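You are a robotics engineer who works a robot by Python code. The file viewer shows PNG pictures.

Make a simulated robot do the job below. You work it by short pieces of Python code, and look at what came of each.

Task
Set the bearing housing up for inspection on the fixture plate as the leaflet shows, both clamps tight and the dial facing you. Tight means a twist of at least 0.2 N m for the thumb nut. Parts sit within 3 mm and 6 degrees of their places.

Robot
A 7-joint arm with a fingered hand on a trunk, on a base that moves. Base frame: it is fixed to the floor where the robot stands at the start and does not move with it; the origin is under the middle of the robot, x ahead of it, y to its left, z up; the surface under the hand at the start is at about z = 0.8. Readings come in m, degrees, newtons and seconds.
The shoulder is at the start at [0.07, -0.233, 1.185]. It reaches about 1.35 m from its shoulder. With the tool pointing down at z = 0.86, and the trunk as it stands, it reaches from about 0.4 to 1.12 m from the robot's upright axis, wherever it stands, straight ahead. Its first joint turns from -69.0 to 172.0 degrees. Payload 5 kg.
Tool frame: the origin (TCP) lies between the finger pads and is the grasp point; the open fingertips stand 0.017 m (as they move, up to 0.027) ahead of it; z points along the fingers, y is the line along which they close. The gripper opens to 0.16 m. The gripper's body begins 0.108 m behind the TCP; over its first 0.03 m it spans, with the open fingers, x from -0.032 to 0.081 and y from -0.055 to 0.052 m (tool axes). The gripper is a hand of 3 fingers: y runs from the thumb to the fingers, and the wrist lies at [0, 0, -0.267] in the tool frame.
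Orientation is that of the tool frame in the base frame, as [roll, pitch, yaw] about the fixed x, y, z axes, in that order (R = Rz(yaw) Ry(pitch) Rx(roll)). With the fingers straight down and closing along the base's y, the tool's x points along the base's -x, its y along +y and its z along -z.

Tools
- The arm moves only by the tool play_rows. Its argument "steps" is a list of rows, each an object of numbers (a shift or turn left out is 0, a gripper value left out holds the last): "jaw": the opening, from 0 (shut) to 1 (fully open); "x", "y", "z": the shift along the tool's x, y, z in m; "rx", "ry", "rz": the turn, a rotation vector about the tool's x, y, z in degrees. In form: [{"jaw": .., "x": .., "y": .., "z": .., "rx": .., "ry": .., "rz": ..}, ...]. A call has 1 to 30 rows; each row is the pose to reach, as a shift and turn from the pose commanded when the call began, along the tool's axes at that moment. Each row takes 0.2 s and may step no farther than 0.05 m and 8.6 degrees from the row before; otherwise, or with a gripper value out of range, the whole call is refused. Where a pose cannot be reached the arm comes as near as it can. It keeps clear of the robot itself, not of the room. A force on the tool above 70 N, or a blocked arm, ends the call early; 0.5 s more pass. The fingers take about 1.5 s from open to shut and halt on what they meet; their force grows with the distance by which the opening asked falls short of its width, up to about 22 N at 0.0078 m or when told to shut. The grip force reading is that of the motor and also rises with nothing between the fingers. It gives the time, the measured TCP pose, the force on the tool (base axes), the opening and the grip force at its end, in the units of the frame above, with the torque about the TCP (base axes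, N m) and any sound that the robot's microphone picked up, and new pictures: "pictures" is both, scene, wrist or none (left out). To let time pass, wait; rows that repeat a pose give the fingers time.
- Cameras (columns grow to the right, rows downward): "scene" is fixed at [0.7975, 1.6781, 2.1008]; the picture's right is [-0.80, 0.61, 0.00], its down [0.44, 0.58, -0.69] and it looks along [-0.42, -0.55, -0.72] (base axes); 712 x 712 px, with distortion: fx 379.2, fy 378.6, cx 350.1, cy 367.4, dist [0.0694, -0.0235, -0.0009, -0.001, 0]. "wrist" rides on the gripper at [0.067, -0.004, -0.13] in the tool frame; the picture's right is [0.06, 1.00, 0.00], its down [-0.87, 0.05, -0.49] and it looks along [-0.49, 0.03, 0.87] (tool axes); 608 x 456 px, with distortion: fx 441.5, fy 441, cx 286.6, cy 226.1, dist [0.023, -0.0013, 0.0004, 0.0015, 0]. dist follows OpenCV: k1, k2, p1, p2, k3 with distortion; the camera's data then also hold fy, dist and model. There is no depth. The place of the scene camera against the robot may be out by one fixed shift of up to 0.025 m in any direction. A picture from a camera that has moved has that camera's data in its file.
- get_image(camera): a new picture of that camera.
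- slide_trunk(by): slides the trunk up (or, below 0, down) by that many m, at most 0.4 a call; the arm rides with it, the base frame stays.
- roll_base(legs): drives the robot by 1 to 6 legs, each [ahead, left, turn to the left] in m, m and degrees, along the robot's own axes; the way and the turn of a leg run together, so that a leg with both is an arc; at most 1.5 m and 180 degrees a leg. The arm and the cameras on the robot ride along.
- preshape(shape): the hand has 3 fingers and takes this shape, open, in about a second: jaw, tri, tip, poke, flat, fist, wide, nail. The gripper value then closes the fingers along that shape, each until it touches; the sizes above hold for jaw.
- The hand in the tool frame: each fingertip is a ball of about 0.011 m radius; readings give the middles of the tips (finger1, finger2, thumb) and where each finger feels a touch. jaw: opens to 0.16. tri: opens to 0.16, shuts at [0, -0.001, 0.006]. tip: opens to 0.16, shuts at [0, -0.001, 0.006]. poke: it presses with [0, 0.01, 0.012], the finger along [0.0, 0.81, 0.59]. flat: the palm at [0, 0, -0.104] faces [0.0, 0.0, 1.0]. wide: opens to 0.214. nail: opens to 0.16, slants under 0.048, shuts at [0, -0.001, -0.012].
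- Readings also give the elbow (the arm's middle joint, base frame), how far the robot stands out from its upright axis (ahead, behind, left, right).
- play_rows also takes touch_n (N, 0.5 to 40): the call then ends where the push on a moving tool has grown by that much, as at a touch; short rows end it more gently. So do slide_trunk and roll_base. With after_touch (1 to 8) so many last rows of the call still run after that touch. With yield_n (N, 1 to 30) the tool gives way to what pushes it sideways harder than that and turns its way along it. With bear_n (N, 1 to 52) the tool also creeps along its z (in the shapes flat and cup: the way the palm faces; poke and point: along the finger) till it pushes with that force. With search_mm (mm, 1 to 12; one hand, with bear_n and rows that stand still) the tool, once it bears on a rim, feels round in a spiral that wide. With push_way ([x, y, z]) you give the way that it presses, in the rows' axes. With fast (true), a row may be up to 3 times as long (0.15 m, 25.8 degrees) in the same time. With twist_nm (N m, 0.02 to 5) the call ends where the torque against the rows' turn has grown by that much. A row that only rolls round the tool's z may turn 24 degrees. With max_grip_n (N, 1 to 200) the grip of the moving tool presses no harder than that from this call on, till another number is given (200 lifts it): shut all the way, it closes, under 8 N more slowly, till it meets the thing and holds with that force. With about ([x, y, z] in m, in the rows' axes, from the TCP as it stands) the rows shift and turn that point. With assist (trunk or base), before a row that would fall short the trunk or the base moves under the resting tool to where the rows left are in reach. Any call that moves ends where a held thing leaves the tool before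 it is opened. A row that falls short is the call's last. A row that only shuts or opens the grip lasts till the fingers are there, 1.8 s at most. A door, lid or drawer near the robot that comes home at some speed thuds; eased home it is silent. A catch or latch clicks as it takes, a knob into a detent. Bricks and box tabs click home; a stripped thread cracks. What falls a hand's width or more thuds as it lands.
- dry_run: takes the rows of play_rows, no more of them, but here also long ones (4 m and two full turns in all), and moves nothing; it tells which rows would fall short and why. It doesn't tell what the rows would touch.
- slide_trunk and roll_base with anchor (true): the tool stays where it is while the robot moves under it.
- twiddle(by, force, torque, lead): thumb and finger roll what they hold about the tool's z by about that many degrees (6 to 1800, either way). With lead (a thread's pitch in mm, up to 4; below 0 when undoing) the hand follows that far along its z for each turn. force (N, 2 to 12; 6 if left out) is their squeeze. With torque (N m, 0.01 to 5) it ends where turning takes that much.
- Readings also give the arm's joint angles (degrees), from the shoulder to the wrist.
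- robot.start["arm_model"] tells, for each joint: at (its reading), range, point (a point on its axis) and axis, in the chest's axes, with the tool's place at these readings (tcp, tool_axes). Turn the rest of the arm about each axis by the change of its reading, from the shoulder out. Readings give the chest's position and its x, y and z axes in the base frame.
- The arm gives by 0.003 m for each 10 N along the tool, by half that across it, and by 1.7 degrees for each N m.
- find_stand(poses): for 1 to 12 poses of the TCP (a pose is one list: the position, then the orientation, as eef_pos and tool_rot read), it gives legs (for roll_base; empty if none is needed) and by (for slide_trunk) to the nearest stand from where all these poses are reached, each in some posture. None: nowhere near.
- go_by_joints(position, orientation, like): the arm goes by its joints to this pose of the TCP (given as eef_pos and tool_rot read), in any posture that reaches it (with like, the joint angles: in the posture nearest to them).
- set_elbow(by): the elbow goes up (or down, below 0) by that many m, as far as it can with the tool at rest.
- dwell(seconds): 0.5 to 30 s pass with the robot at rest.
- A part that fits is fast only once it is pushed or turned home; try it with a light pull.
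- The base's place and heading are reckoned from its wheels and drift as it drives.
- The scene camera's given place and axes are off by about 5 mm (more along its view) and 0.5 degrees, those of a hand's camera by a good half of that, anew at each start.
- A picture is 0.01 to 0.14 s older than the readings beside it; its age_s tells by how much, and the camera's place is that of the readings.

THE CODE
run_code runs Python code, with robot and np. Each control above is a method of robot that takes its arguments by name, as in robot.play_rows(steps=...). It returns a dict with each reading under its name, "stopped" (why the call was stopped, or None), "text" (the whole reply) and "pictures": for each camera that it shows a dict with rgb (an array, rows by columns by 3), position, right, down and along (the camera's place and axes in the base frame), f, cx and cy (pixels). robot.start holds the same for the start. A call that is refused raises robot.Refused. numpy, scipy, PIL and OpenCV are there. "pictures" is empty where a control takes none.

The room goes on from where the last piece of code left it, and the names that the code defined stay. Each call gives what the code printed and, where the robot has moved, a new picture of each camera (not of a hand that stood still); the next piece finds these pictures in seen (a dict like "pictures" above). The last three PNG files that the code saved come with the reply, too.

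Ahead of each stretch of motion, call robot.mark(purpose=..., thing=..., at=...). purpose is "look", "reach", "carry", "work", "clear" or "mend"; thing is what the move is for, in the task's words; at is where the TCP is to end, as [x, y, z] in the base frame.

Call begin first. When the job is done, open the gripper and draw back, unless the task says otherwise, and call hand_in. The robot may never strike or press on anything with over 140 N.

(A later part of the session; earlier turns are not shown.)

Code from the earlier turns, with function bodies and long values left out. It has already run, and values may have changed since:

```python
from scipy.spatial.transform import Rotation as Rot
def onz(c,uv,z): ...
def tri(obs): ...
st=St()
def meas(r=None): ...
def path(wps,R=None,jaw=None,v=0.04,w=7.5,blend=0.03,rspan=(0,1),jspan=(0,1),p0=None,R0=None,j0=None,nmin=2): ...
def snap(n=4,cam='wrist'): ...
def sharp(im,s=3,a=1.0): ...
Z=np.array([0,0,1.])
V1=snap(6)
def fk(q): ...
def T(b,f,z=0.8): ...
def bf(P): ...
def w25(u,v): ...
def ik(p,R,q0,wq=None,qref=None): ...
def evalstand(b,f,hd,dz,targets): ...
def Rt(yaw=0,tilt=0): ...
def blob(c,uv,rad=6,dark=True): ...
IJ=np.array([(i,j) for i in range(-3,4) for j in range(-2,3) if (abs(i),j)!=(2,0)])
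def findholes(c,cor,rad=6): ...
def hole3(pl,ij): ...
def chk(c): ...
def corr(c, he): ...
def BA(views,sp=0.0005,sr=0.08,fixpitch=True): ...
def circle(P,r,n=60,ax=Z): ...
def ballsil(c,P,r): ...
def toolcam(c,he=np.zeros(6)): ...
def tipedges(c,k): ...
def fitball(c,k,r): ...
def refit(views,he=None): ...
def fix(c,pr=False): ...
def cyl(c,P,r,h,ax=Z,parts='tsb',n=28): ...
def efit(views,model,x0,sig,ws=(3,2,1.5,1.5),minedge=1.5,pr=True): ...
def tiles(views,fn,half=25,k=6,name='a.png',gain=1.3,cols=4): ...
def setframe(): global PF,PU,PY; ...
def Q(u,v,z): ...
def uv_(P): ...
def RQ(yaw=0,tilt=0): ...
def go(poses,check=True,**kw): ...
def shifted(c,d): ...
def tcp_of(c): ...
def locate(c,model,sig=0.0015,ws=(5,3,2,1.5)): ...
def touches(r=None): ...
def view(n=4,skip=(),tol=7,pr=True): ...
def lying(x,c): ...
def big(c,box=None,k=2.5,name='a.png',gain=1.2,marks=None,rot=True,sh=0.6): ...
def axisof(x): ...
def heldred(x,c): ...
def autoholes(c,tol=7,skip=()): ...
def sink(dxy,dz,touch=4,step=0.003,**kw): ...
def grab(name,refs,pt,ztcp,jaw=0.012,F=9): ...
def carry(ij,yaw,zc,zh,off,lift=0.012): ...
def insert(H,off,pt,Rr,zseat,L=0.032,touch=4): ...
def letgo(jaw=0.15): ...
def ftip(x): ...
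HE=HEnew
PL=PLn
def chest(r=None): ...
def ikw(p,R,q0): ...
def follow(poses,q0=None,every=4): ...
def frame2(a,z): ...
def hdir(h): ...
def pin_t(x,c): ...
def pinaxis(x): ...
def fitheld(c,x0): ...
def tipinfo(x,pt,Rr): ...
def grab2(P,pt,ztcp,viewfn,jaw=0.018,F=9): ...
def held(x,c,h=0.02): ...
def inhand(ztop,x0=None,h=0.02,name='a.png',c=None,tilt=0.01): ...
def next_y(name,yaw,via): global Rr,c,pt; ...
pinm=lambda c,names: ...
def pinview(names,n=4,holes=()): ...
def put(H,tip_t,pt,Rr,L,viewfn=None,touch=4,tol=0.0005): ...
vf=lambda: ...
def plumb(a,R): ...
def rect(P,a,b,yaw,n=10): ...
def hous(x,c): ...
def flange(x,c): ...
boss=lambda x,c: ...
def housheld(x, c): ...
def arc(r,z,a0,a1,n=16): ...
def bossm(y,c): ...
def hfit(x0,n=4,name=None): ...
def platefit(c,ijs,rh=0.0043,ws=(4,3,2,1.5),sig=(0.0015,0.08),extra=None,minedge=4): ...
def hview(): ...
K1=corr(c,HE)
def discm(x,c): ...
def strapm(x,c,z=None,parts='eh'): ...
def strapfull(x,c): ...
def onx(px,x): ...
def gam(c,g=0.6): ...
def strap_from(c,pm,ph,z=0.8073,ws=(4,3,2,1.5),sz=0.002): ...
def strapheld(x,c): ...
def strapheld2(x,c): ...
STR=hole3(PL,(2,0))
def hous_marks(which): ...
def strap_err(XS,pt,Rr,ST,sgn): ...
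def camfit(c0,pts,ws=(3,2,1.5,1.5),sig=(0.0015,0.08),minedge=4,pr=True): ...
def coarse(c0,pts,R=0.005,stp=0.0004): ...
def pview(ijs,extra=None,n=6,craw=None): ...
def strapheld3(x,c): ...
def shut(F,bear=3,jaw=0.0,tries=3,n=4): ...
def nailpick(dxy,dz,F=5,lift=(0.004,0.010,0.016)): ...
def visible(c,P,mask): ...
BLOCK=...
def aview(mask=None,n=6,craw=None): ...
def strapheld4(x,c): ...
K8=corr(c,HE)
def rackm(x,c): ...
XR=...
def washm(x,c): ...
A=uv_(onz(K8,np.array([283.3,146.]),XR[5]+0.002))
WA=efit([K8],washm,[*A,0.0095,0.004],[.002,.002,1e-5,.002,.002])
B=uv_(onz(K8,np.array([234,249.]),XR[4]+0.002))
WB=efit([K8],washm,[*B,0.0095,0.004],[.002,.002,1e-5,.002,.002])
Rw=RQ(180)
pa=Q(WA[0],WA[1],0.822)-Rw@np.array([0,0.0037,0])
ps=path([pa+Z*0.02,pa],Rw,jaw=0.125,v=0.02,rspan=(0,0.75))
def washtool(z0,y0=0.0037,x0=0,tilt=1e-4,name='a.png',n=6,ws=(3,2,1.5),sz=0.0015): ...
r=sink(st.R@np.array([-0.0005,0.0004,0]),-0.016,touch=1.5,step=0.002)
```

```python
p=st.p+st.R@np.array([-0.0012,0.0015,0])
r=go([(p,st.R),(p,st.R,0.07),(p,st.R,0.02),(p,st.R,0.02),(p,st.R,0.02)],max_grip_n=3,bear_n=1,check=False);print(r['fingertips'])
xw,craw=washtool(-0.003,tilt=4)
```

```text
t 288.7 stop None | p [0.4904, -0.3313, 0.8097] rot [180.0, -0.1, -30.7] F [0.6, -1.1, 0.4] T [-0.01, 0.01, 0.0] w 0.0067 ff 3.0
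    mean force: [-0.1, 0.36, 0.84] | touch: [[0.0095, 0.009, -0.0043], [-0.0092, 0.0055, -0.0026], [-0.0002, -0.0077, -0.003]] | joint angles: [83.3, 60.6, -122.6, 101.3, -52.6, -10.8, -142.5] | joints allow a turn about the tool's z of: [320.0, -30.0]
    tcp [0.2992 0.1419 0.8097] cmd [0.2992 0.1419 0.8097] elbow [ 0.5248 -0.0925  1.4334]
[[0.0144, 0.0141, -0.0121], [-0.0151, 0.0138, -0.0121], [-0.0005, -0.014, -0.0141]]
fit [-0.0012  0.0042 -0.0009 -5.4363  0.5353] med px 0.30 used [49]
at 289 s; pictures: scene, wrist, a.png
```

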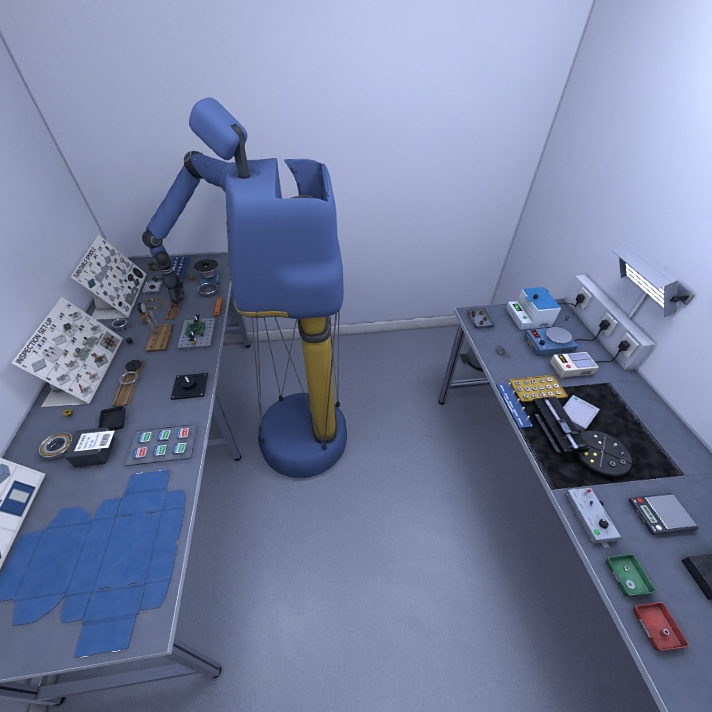

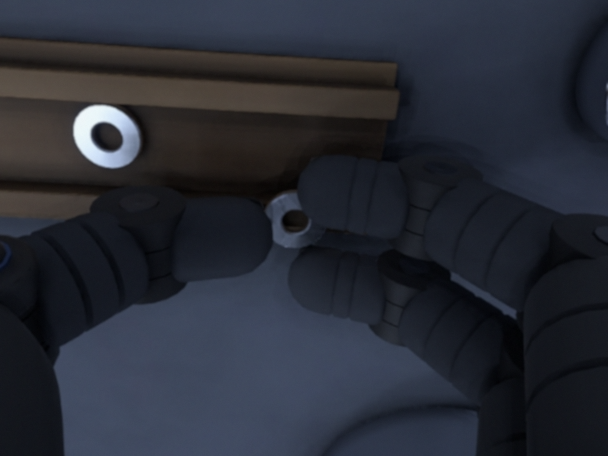

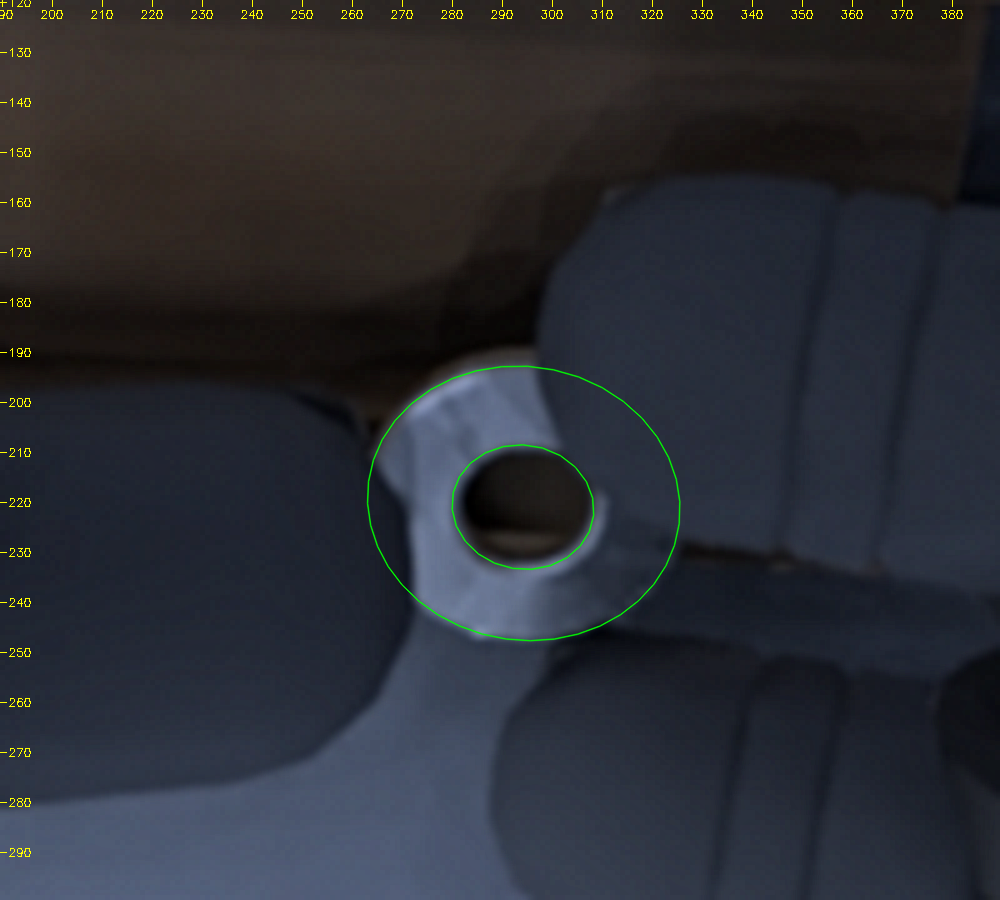

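```python
robot.mark(purpose='carry',thing=st.thing,at=np.r_[STR[:2],0.851].tolist())
p0=st.p.copy();r=go([(p0+Z*d,st.R) for d in (0.003,0.008,0.014)]);print(r['fingertips'])
def washheld(x0,name='a.png',craw=None,k=6,tilt=2):
    craw=snap(6) if craw is None else craw;tc=toolcam(craw,HE)
    def md(x,c):
        M=Rot.from_rotvec([x[3],x[4],0],degrees=True).as_matrix()
        return [l@M.T+x[:3] for l in [arc(0.0099,0,165,215,10),arc(0.0099,0,128,160,5),arc(0.0099,0,-42,-8,7),arc(0.0099,0.0022,-40,-2,8),arc(x[5],0,95,360,24)]]
    x=efit([gam(tc)],md,x0,[.001,.001,.0004,tilt,tilt,.0003],ws=(3,2,1.5))
    big(gam(tc),(230,160,350,280),k,name,1.3,marks=md(x,tc));return x
XW=washheld([0,0.0042,-0.0036,0,0,0.0045],k=9)
```

```text
t 289.7 stop None | p [0.4899, -0.3304, 0.8235] rot [179.9, -0.2, -30.9] F [0.5, 0.3, 1.1] T [-0.01, -0.02, -0.02] w 0.0066 ff 3.0
    touch: [[0.0086, 0.0092, -0.0048], [-0.0091, 0.0057, -0.0015], [0.0001, -0.0058, -0.0036]] | joint angles: [84.3, 61.3, -122.2, 102.4, -53.9, -10.8, -142.1] | joints allow a turn about the tool's z of: [320.0, -30.0]
    tcp [0.2987 0.141  0.8235] cmd [0.2992 0.1419 0.8237] elbow [ 0.5254 -0.0944  1.4389]
[[0.0144, 0.0141, -0.0121], [-0.0151, 0.0138, -0.0121], [-0.0005, -0.014, -0.0141]]
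fit [ 0.0005  0.0047 -0.0038 -0.4052  1.8707  0.0046] med px 0.27 used [49]
at 290 s; pictures: scene, wrist, a.png
```

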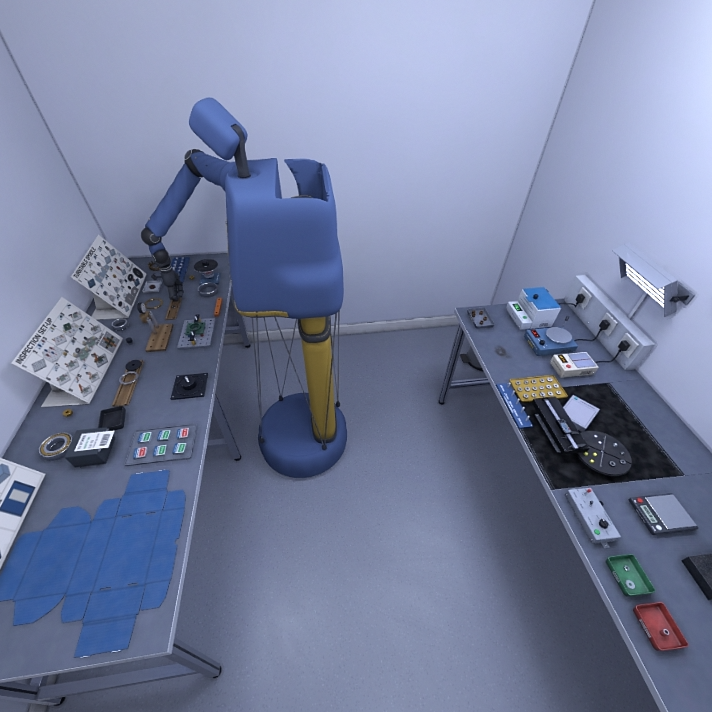

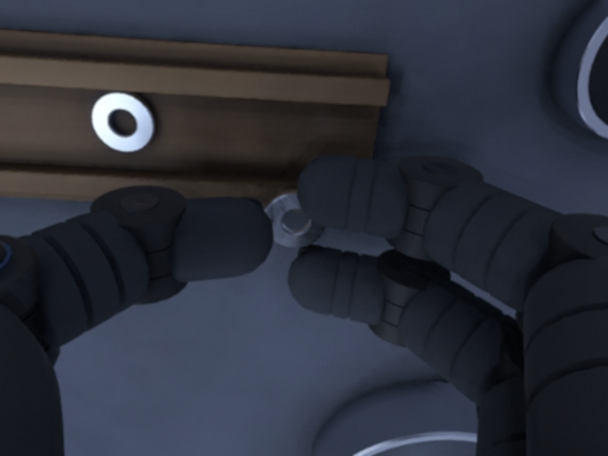

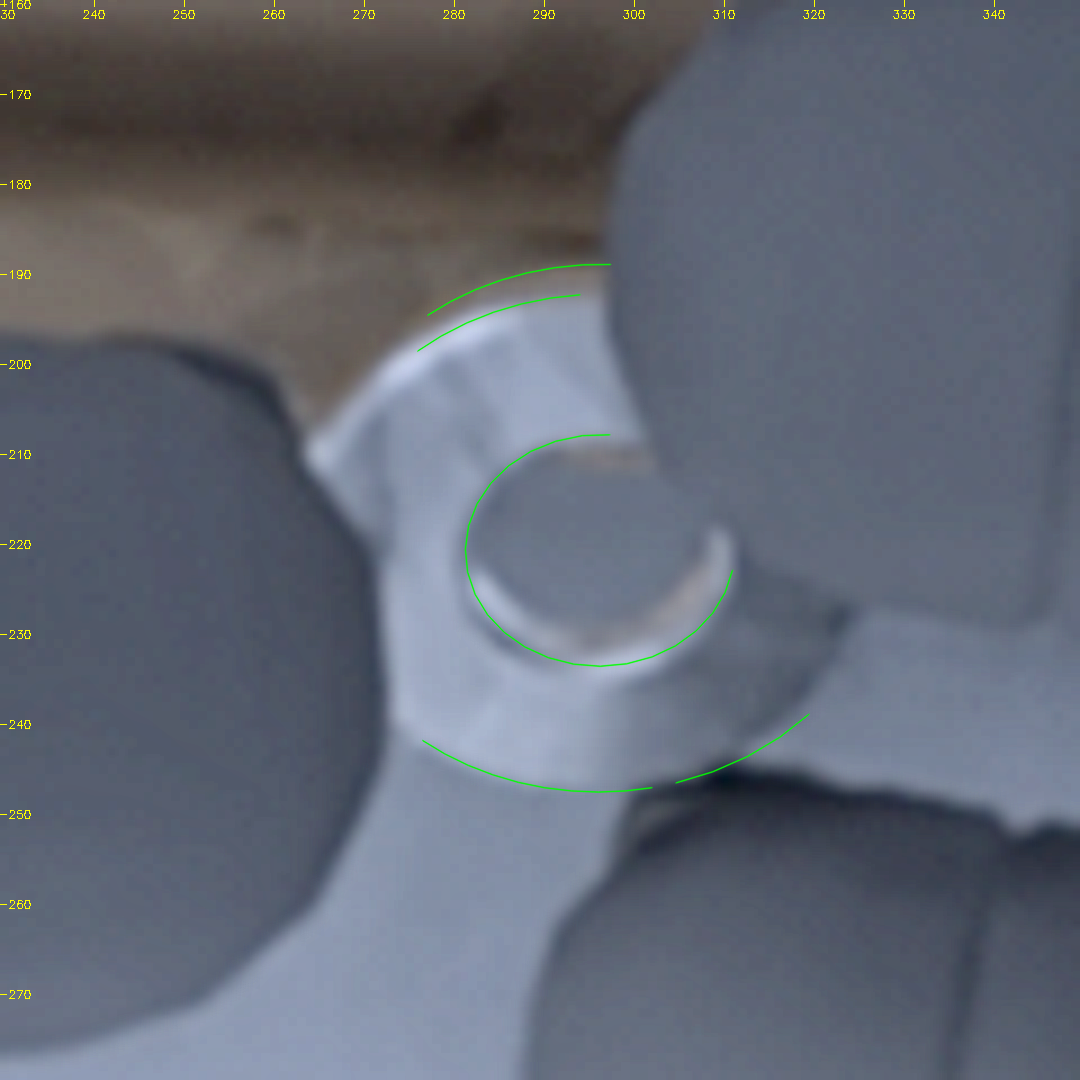

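```python
wt=np.array([0.0003,0.0043,-0.0037])
pe=np.r_[STR[:2],0.870+0.002+0.006]-Rw@wt
ps=path([np.r_[st.p[:2],0.89],np.r_[pe[:2],0.905],pe],Rw,v=0.028,blend=0.04)
r=go(ps);print(r['fingertips'])
MASK=[(0,180,275,300),(0,300,135,456),(286,150,608,345),(385,345,608,456),(260,185,330,252)]
craw=snap(6);XW=washheld([0.0003,0.0043,-0.0037,0,0,0.0045],'b.png',craw,k=8)
d,pt,Rr=aview(craw=craw)
def werr(pt,Rr,ST):
    e=pt+Rr@wt-np.r_[ST[:2],0];print('washer - stud',np.round([e@PU,e@PF,e[2]],4));return e
e=werr(pt,Rr,STR)
big(d,None,2,'a.png',1.4,marks=d['pts']+[circle(np.r_[STR[:2],0.870],0.0036,24)])
```

```text
t 293.1 stop None | p [0.4915, -0.0465, 0.8735] rot [179.8, -0.1, -30.7] F [0.3, -0.3, -0.1] T [-0.04, 0.01, -0.04] w 0.0064 ff 2.8
    touch: [[0.0089, 0.0089, -0.004], [-0.0089, 0.0058, -0.0021], [-0.0003, -0.0059, -0.0027]] | joint angles: [82.4, 47.3, -120.9, 128.2, -63.3, -26.3, -104.5] | joints allow a turn about the tool's z of: [280.0, -70.0]
    tcp [ 0.0535 -0.0021  0.8735] cmd [ 0.0557 -0.0003  0.8743] elbow [0.4349 0.0048 1.4182]
[[0.0144, 0.0141, -0.0121], [-0.0151, 0.0138, -0.0121], [-0.0005, -0.014, -0.0141]]
fit [ 0.0006  0.0045 -0.0038 -0.8838  2.3473  0.0044] med px 0.21 used [46]
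2 marks
fit [ 0.0005  0.0002  0.0015 -0.0035 -0.0084  0.0269] med px 0.19 used [40]
tcp [ 0.0543 -0.001   0.8741] cmd [ 0.0557 -0.0003  0.8743] meas [ 0.0535 -0.0021  0.8735]
washer - stud [-0.0014 -0.0007  0.8778]
at 293 s; pictures: scene, wrist, b.png, a.png
```

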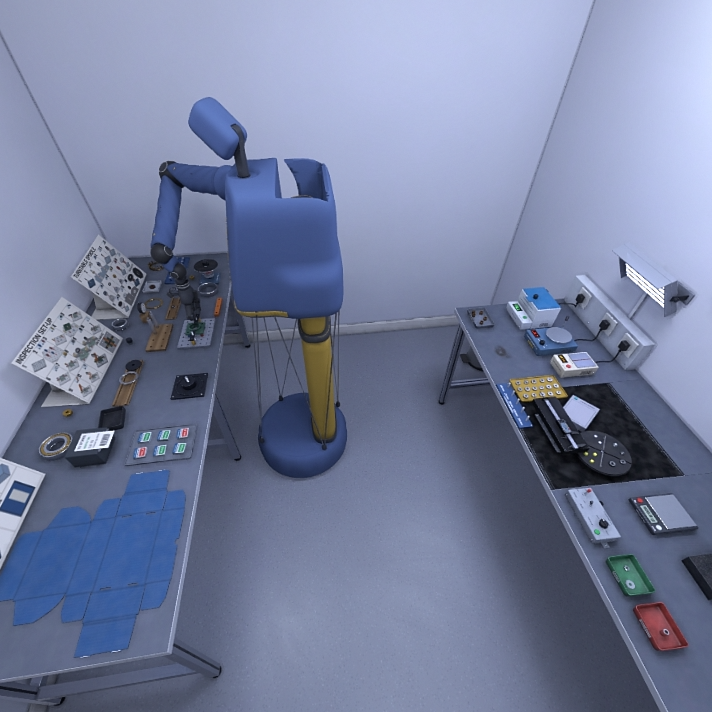

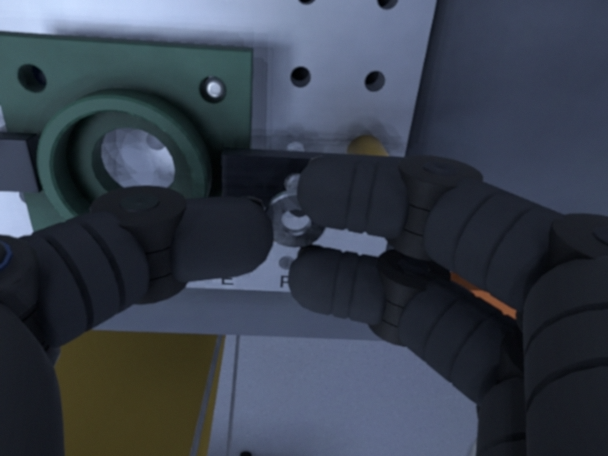

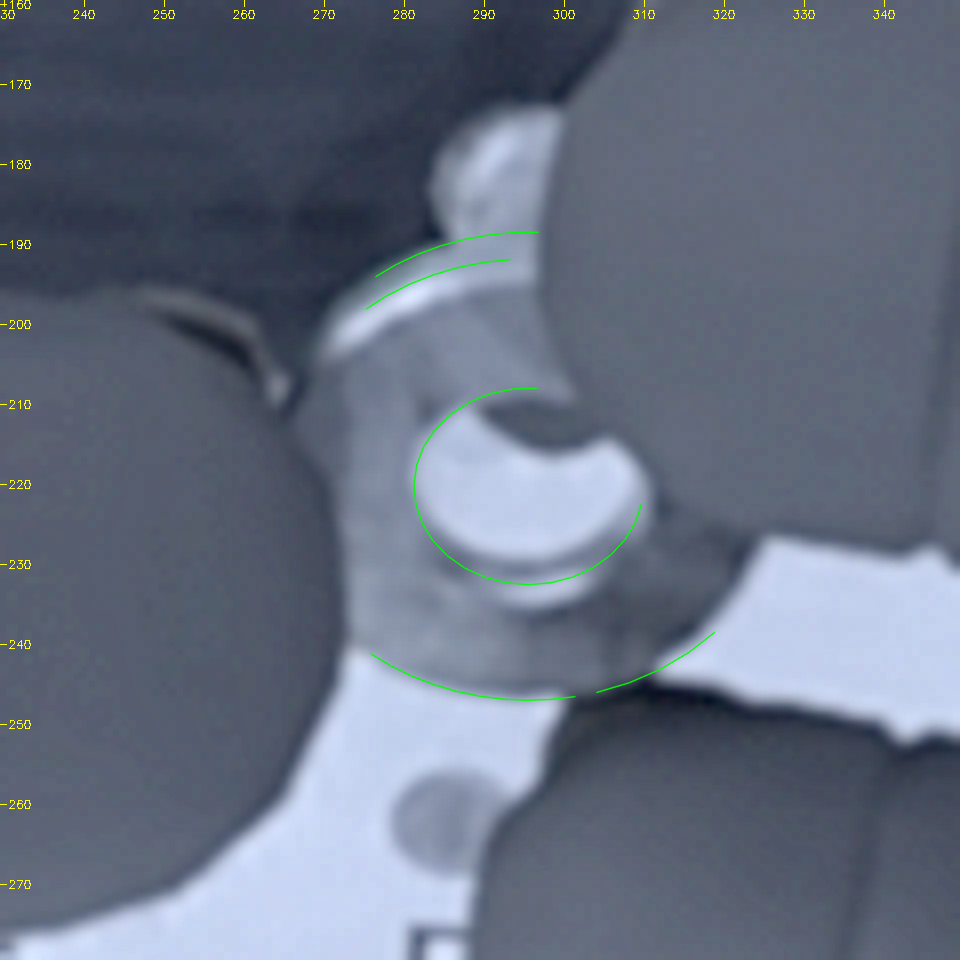

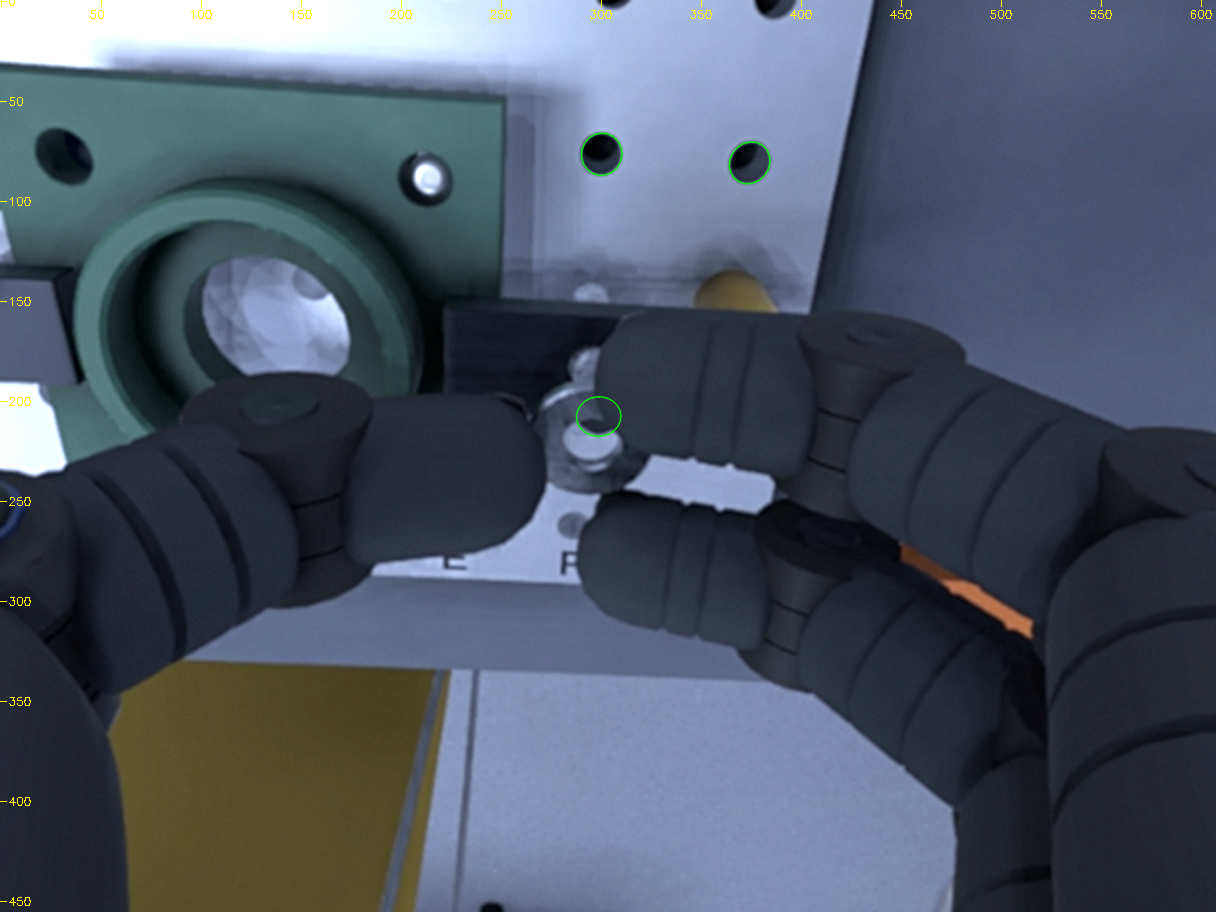

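```python
BLOCK[1]=(-0.031,0.029,-0.021,0.02,0.842,0.854);BLOCK.append((-0.022,0.019,-0.03,0.029,0.842,0.854))
def aview(mask=None,n=6,craw=None,more=()):
    mask=MASK if mask is None else mask
    craw=snap(n) if craw is None else craw;c0=corr(craw,HE)
    cand=[circle(hole3(PL,ij),0.0041,20) for ij in IJ if tuple(ij) not in[(2,0),(-2,0),(3,0),(-3,0),(1,1),(1,-1),(-1,1),(-1,-1)]]+hous_marks([4,5,6,7])
    pts=[p for p in cand if visible(c0,p,mask).all()]+list(more)
    print(len(pts),'marks')
    d=camfit(coarse(c0,pts),pts);pt,Rr=tcp_of(d);print('tcp',uv_(pt),'cmd',uv_(st.p),'meas',uv_(meas()[0]));return d,pt,Rr
d,pt,Rr=aview(craw=craw);e=werr(pt,Rr,STR)
robot.mark(purpose='work',thing=st.thing,at=(st.p-Z*0.025).tolist())
p=st.p-e*[1,1,0]-Z*(e[2]-0.874)
go([(st.p+(p-st.p)*[.8,.8,.4],st.R),(p,st.R)],quiet=True)
d,pt,Rr=aview();e=werr(pt,Rr,STR)
big(gam(d),(250,170,340,260),10,'b.png',1.1,marks=[circle(np.r_[STR[:2],0.870],0.0034,24)])
```

```text
4 marks
fit [-0.0008 -0.0009 -0.0006  0.195  -0.2259  0.012 ] med px 0.27 used [66]
tcp [ 0.0541 -0.001   0.8733] cmd [ 0.0557 -0.0003  0.8743] meas [ 0.0535 -0.0021  0.8735]
washer - stud [-0.0016 -0.0007  0.877 ]
4 marks
fit [-0.0004 -0.0007 -0.      0.0946 -0.1766 -0.0119] med px 0.28 used [64]
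tcp [0.0573 0.0005 0.8697] cmd [0.0573 0.0004 0.8713] meas [0.0577 0.0003 0.8707]
washer - stud [0.0015 0.0008 0.8735]
at 294 s; pictures: scene, wrist, b.png
```

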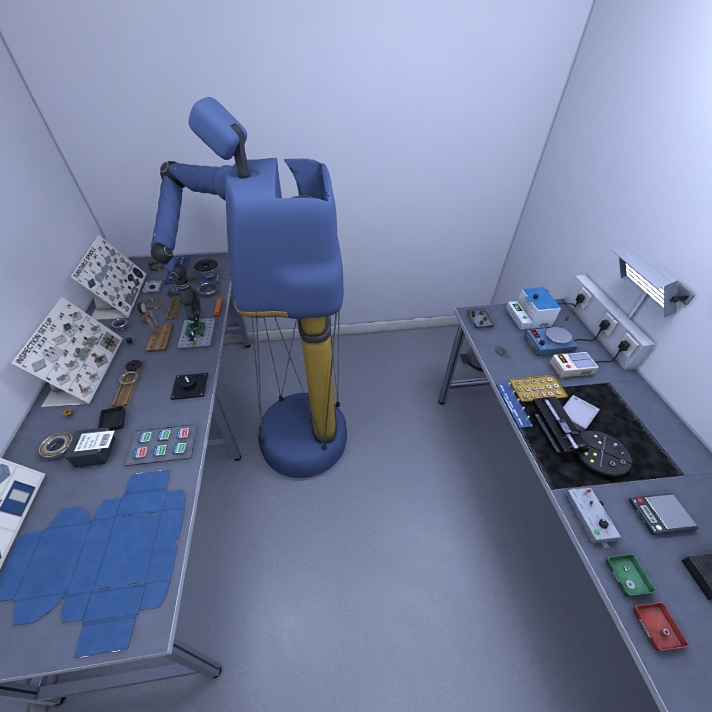

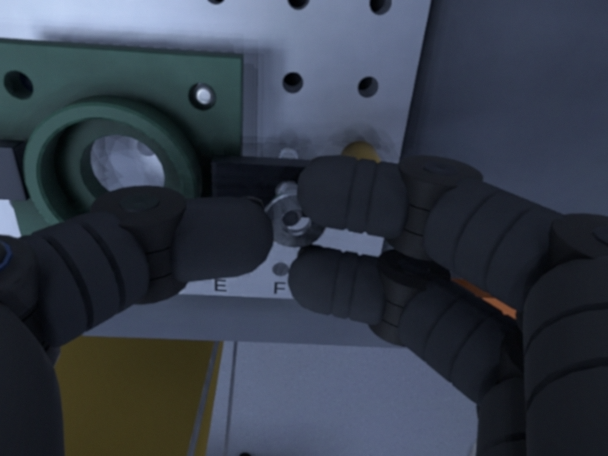

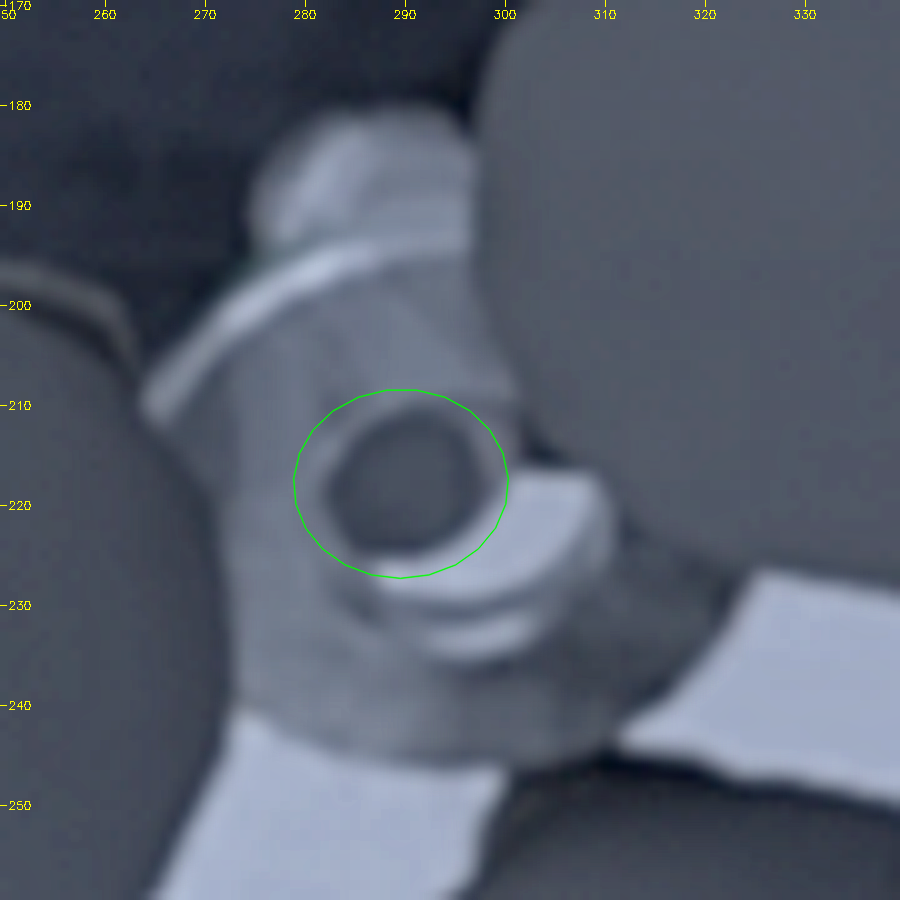

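```python
p=st.p-e*[1,1,0]*0.9
r=go([(p,st.R),(p-Z*0.001,st.R)]+[(p-Z*k,st.R) for k in (0.0025,0.004,0.0055,0.007)],touch_n=2)
print(r['fingertips'])
d,pt,Rr=aview();e=werr(pt,Rr,STR)
big(gam(d),(250,170,340,260),10,'b.png',1.1,marks=[circle(np.r_[STR[:2],0.870],0.0034,24)])
```

```text
t 295.9 stop stopped in row 6: the force on the tool changed by as much as was asked; the commanded pose now lies on the row's line, as far along as the tool got | p [0.4916, -0.0487, 0.8645] rot [179.8, -0.1, -30.7] F [0.3, 0.5, 0.2] T [0.0, -0.02, 0.01] w 0.0065 ff 3.3
    touch: [[0.0087, 0.0081, -0.0041], [-0.009, 0.0049, -0.0032], [0.0006, -0.0061, -0.0028]] | joint angles: [81.6, 47.5, -120.9, 127.4, -62.6, -26.7, -105.7] | joints allow a turn about the tool's z of: [280.0, -70.0] | stopped in row 6: the force on the tool changed by as much as was asked; the commanded pose now lies on the row's line, as far along as the tool got
    tcp [ 0.0553 -0.0009  0.8645] cmd [ 0.0553 -0.0009  0.8645] elbow [0.4381 0.0023 1.4132]
[[0.0148, 0.0131, -0.0117], [-0.0151, 0.0138, -0.0121], [-0.0005, -0.014, -0.0141]]
4 marks
fit [-0.     -0.0003  0.0007  0.0345 -0.0754  0.024 ] med px 0.20 used [58]
tcp [ 0.0566 -0.0003  0.8645] cmd [ 0.0553 -0.0009  0.8645] meas [ 0.0553 -0.0009  0.8645]
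washer - stud [0.0009 0.     0.8682]
at 296 s; pictures: scene, wrist, b.png
```

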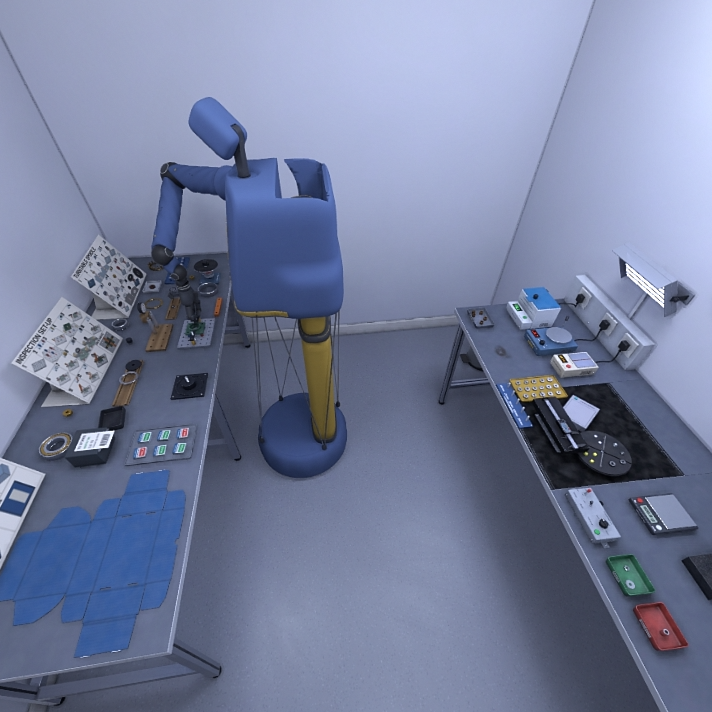

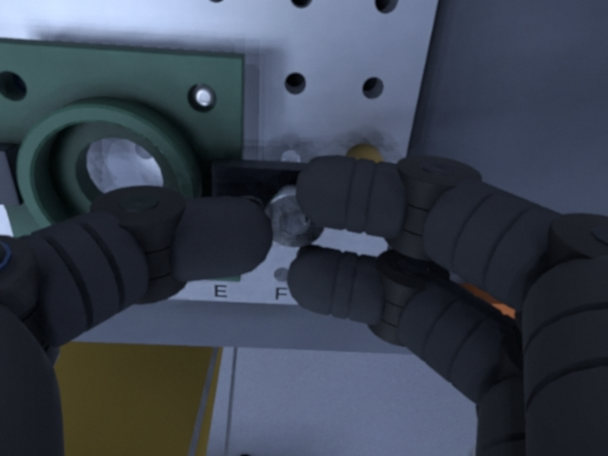

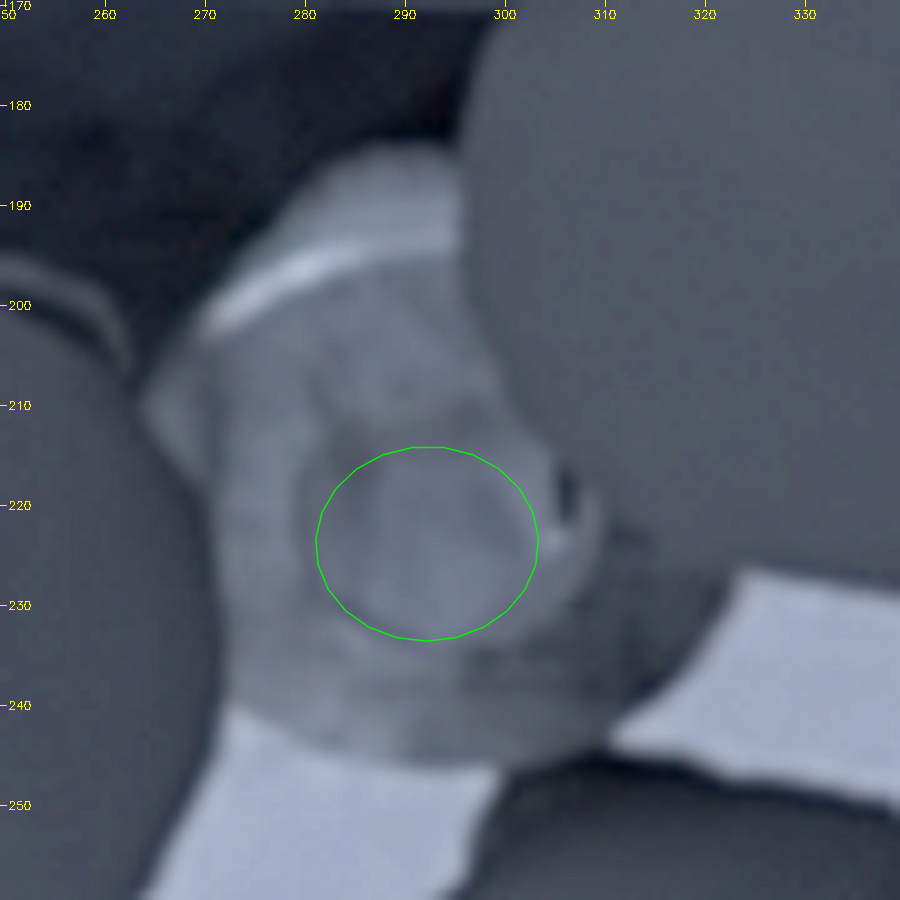

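```python
r=sink(-e*0.8,-(e[2]-0.8518)-0.002,touch=3,step=0.003);print(r['fingertips'])
d,pt,Rr=aview();e=werr(pt,Rr,STR)
big(gam(d),(220,140,370,290),6,'b.png',1.1)
```

```text
t 297.8 stop stopped in row 7: the force on the tool changed by as much as was asked; the commanded pose now lies on the row's line, as far along as the tool got | p [0.4915, -0.0483, 0.8508] rot [179.9, -0.1, -30.7] F [-0.2, -0.2, 0.5] T [0.05, -0.03, 0.0] w 0.0066 ff 2.6
    touch: [[0.009, 0.0092, -0.0038], [-0.0091, 0.005, -0.0018], [0.0004, -0.0164, -0.0045]] | joint angles: [80.2, 47.2, -121.0, 126.2, -61.5, -27.5, -106.9] | joints allow a turn about the tool's z of: [280.0, -70.0] | stopped in row 7: the force on the tool changed by as much as was asked; the commanded pose now lies on the row's line, as far along as the tool got
    tcp [ 0.055  -0.0011  0.8508] cmd [ 0.055  -0.0011  0.8508] elbow [0.4364 0.0034 1.4014]
[[0.0151, 0.0141, -0.0121], [-0.0151, 0.0138, -0.0121], [-0.0005, -0.014, -0.0141]]
3 marks
fit [-0.0004  0.0002 -0.0008 -0.0082 -0.0504  0.1812] med px 0.18 used [48]
tcp [ 0.0559 -0.0005  0.8503] cmd [ 0.055  -0.0011  0.8508] meas [ 0.055  -0.0011  0.8508]
washer - stud [ 0.0002 -0.0002  0.8541]
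at 298 s; pictures: scene, wrist, b.png
```

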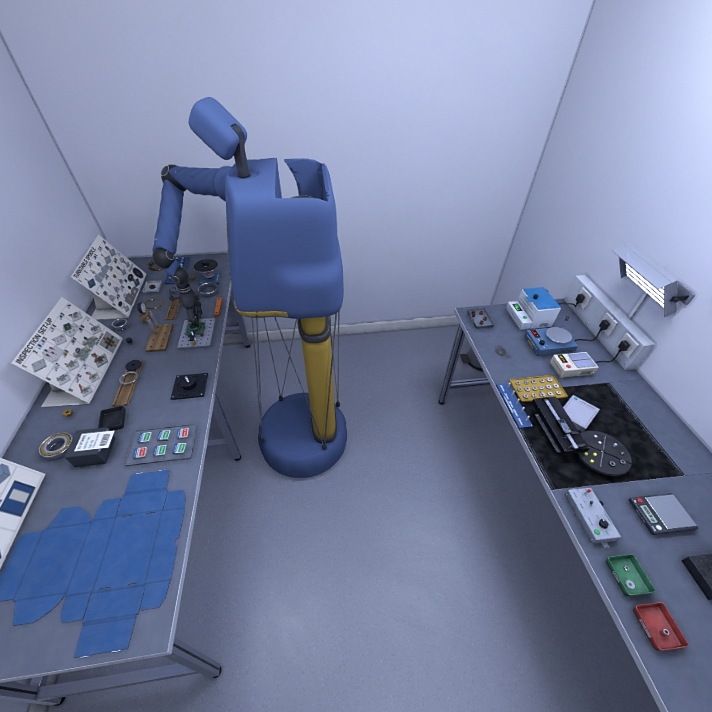

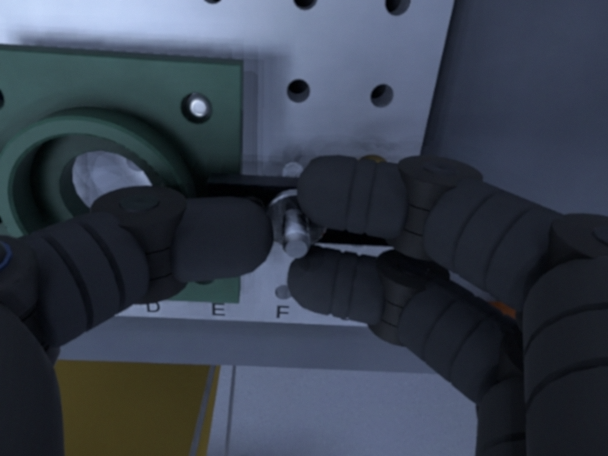

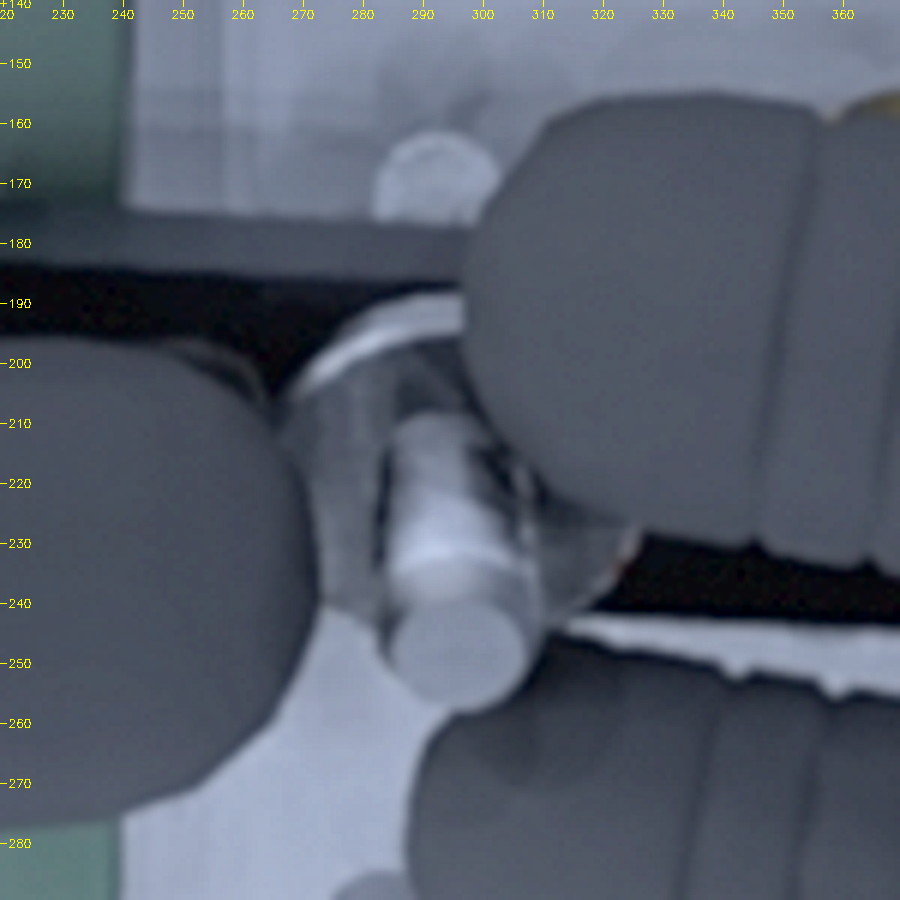

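```python
robot.mark(purpose='clear',thing=st.thing,at=(st.p+Z*0.05).tolist())
go([(st.p+Z*0.001,st.R,0.10)],quiet=True,max_grip_n=200)
Rk=RQ(180)@Rot.from_euler('x',-10,degrees=True).as_matrix()
nt=np.array([0,-0.055,0.0185])
N0=Q(WB[0]-0.010-0.005,0.164,0.8015)
pe=N0+Z*0.014-Rk@nt
robot.mark(purpose='reach',thing=st.thing,at=(pe-Z*0.014).tolist())
p1=np.r_[st.p[:2],0.90]
ps=path([p1,np.r_[pe[:2],0.895],pe],Rk,jaw=0.47,v=0.035,blend=0.035,rspan=(0.2,0.85),jspan=(0.2,0.6))
r=go(ps);print(r['fingertips'])
c=snap(6);K9=corr(c,HE)
print('bearing',uv_(onz(K1,np.array([470.,365.5]),0.8115)),uv_(onz(V1,np.array([194.,279.5]),0.8115)))
XR[6]=0.028
big(K9,None,2,'a.png',1.6,marks=rackm(XR,K9)+washm(WB,K9)+[meas()[0]+meas()[1]@nt])
```

```text
t 301.5 stop None | p [0.5198, -0.3252, 0.8429] rot [170.0, 0.1, -30.7] F [-0.6, 0.3, 0.4] T [-0.01, 0.0, -0.02] w 0.0747 ff 0.1
    joint angles: [85.2, 54.3, -121.7, 102.8, -63.1, -17.4, -132.9] | joints allow a turn about the tool's z of: [310.0, -40.0]
    tcp [0.279  0.1641 0.8429] cmd [0.2785 0.164  0.8433] elbow [ 0.4863 -0.0402  1.4449]
[[0.0152, 0.0486, 0.0059], [-0.0151, 0.0483, 0.0065], [-0.0002, -0.0488, 0.0048]]
bearing [0.4057 0.1918 0.8115] [0.4018 0.194  0.8115]
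at 301 s; pictures: scene, wrist, a.png
```

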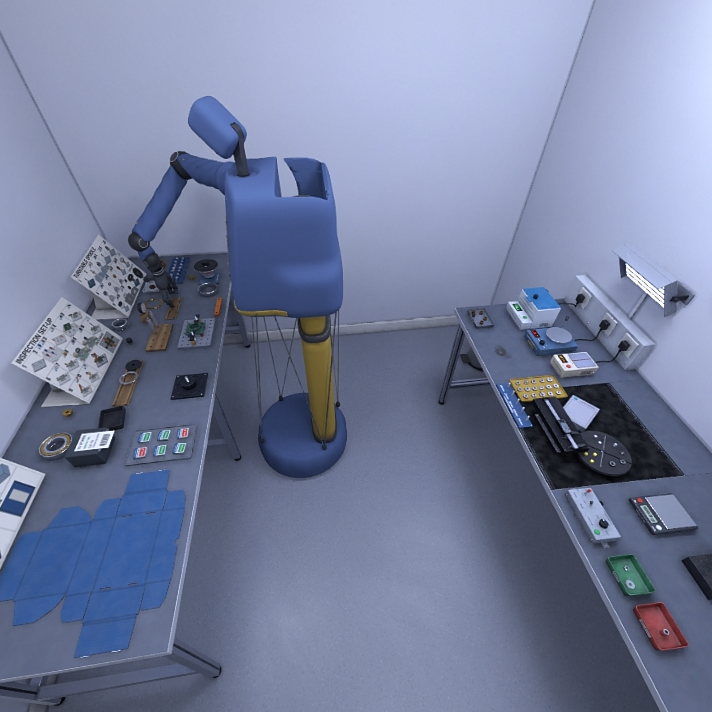

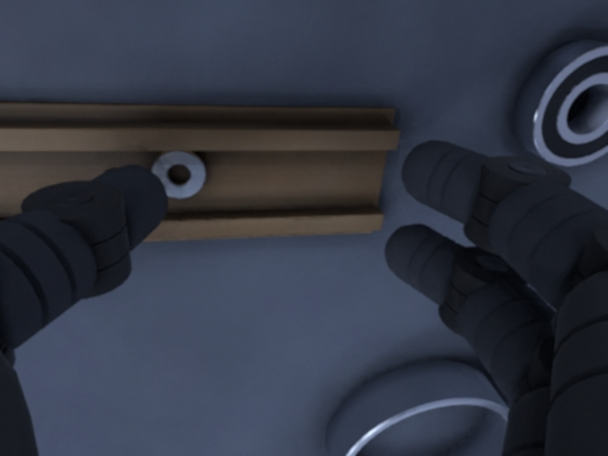

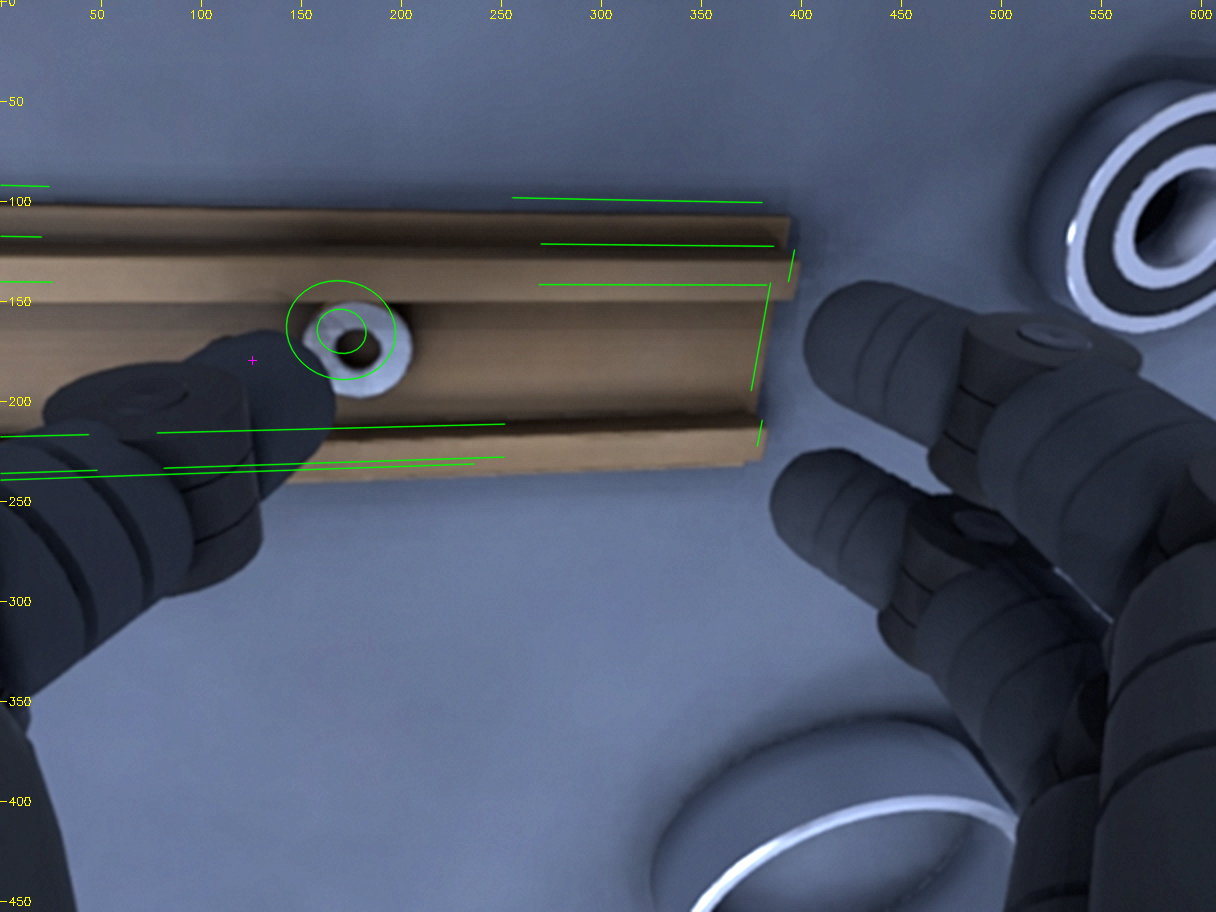

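```python
def rackR(x,c,right=0.075):
    u1,v,h,zb,dr,hw,ri,ro=x
    a=hdir(h);b=np.cross(a,Z);O=Q(u1,v,0);zr=zb+dr
    P=lambda s,t,z:O+b*s+a*t+Z*z
    ln=lambda A,B,n=8:A+(B-A)*np.linspace(0.06,0.94,n)[:,None]
    out=[ln(P(0,-ri*0.5,zb),P(0,ri*0.5,zb),5),ln(P(0,hw,zb),P(-right*1.5,hw,zb),12)]
    for k in(1,-1):
        out+=[ln(P(0,k*ri,zr),P(0,k*ro,zr),5)]
        for t in(ri,ro):out.append(ln(P(0,k*t,zr),P(-right,k*t,zr),10))
    out.append(ln(P(0,-ri,zb),P(-right,-ri,zb),10))
    return out
x0=np.array([0.328,0.159,0,0.8025,0.008,0.028,0.0144,0.0219])
XR9=efit([gam(K9)],rackR,x0,[.003,.003,1,.0015,.001,.0003,.0002,.0002],ws=(6,4,3,2,1.5))
B=uv_(onz(K9,np.array([178.5,174.]),XR9[3]+0.0022));WB9=efit([K9],lambda x,c:[circle(Q(*x[:3]),0.0045,24)],B,[.002,.002,1e-5])
big(gam(K9),(100,80,450,280),3.4,'a.png',1.2,marks=rackR(XR9,K9)+washm(np.r_[WB9,0.0099,0.0045],K9))
pt,Rr=tcp_of(K9);print('nail',uv_(pt+Rr@nt))
```

```text
fit [0.3281 0.1592 0.1308 0.8029 0.0079 0.028  0.0141 0.0221] med px 0.30 used [77]
fit [0.2456 0.1618 0.8051] med px 0.66 used [24]
nail [0.2274 0.1633 0.8153]
at 301 s; pictures: a.png
```

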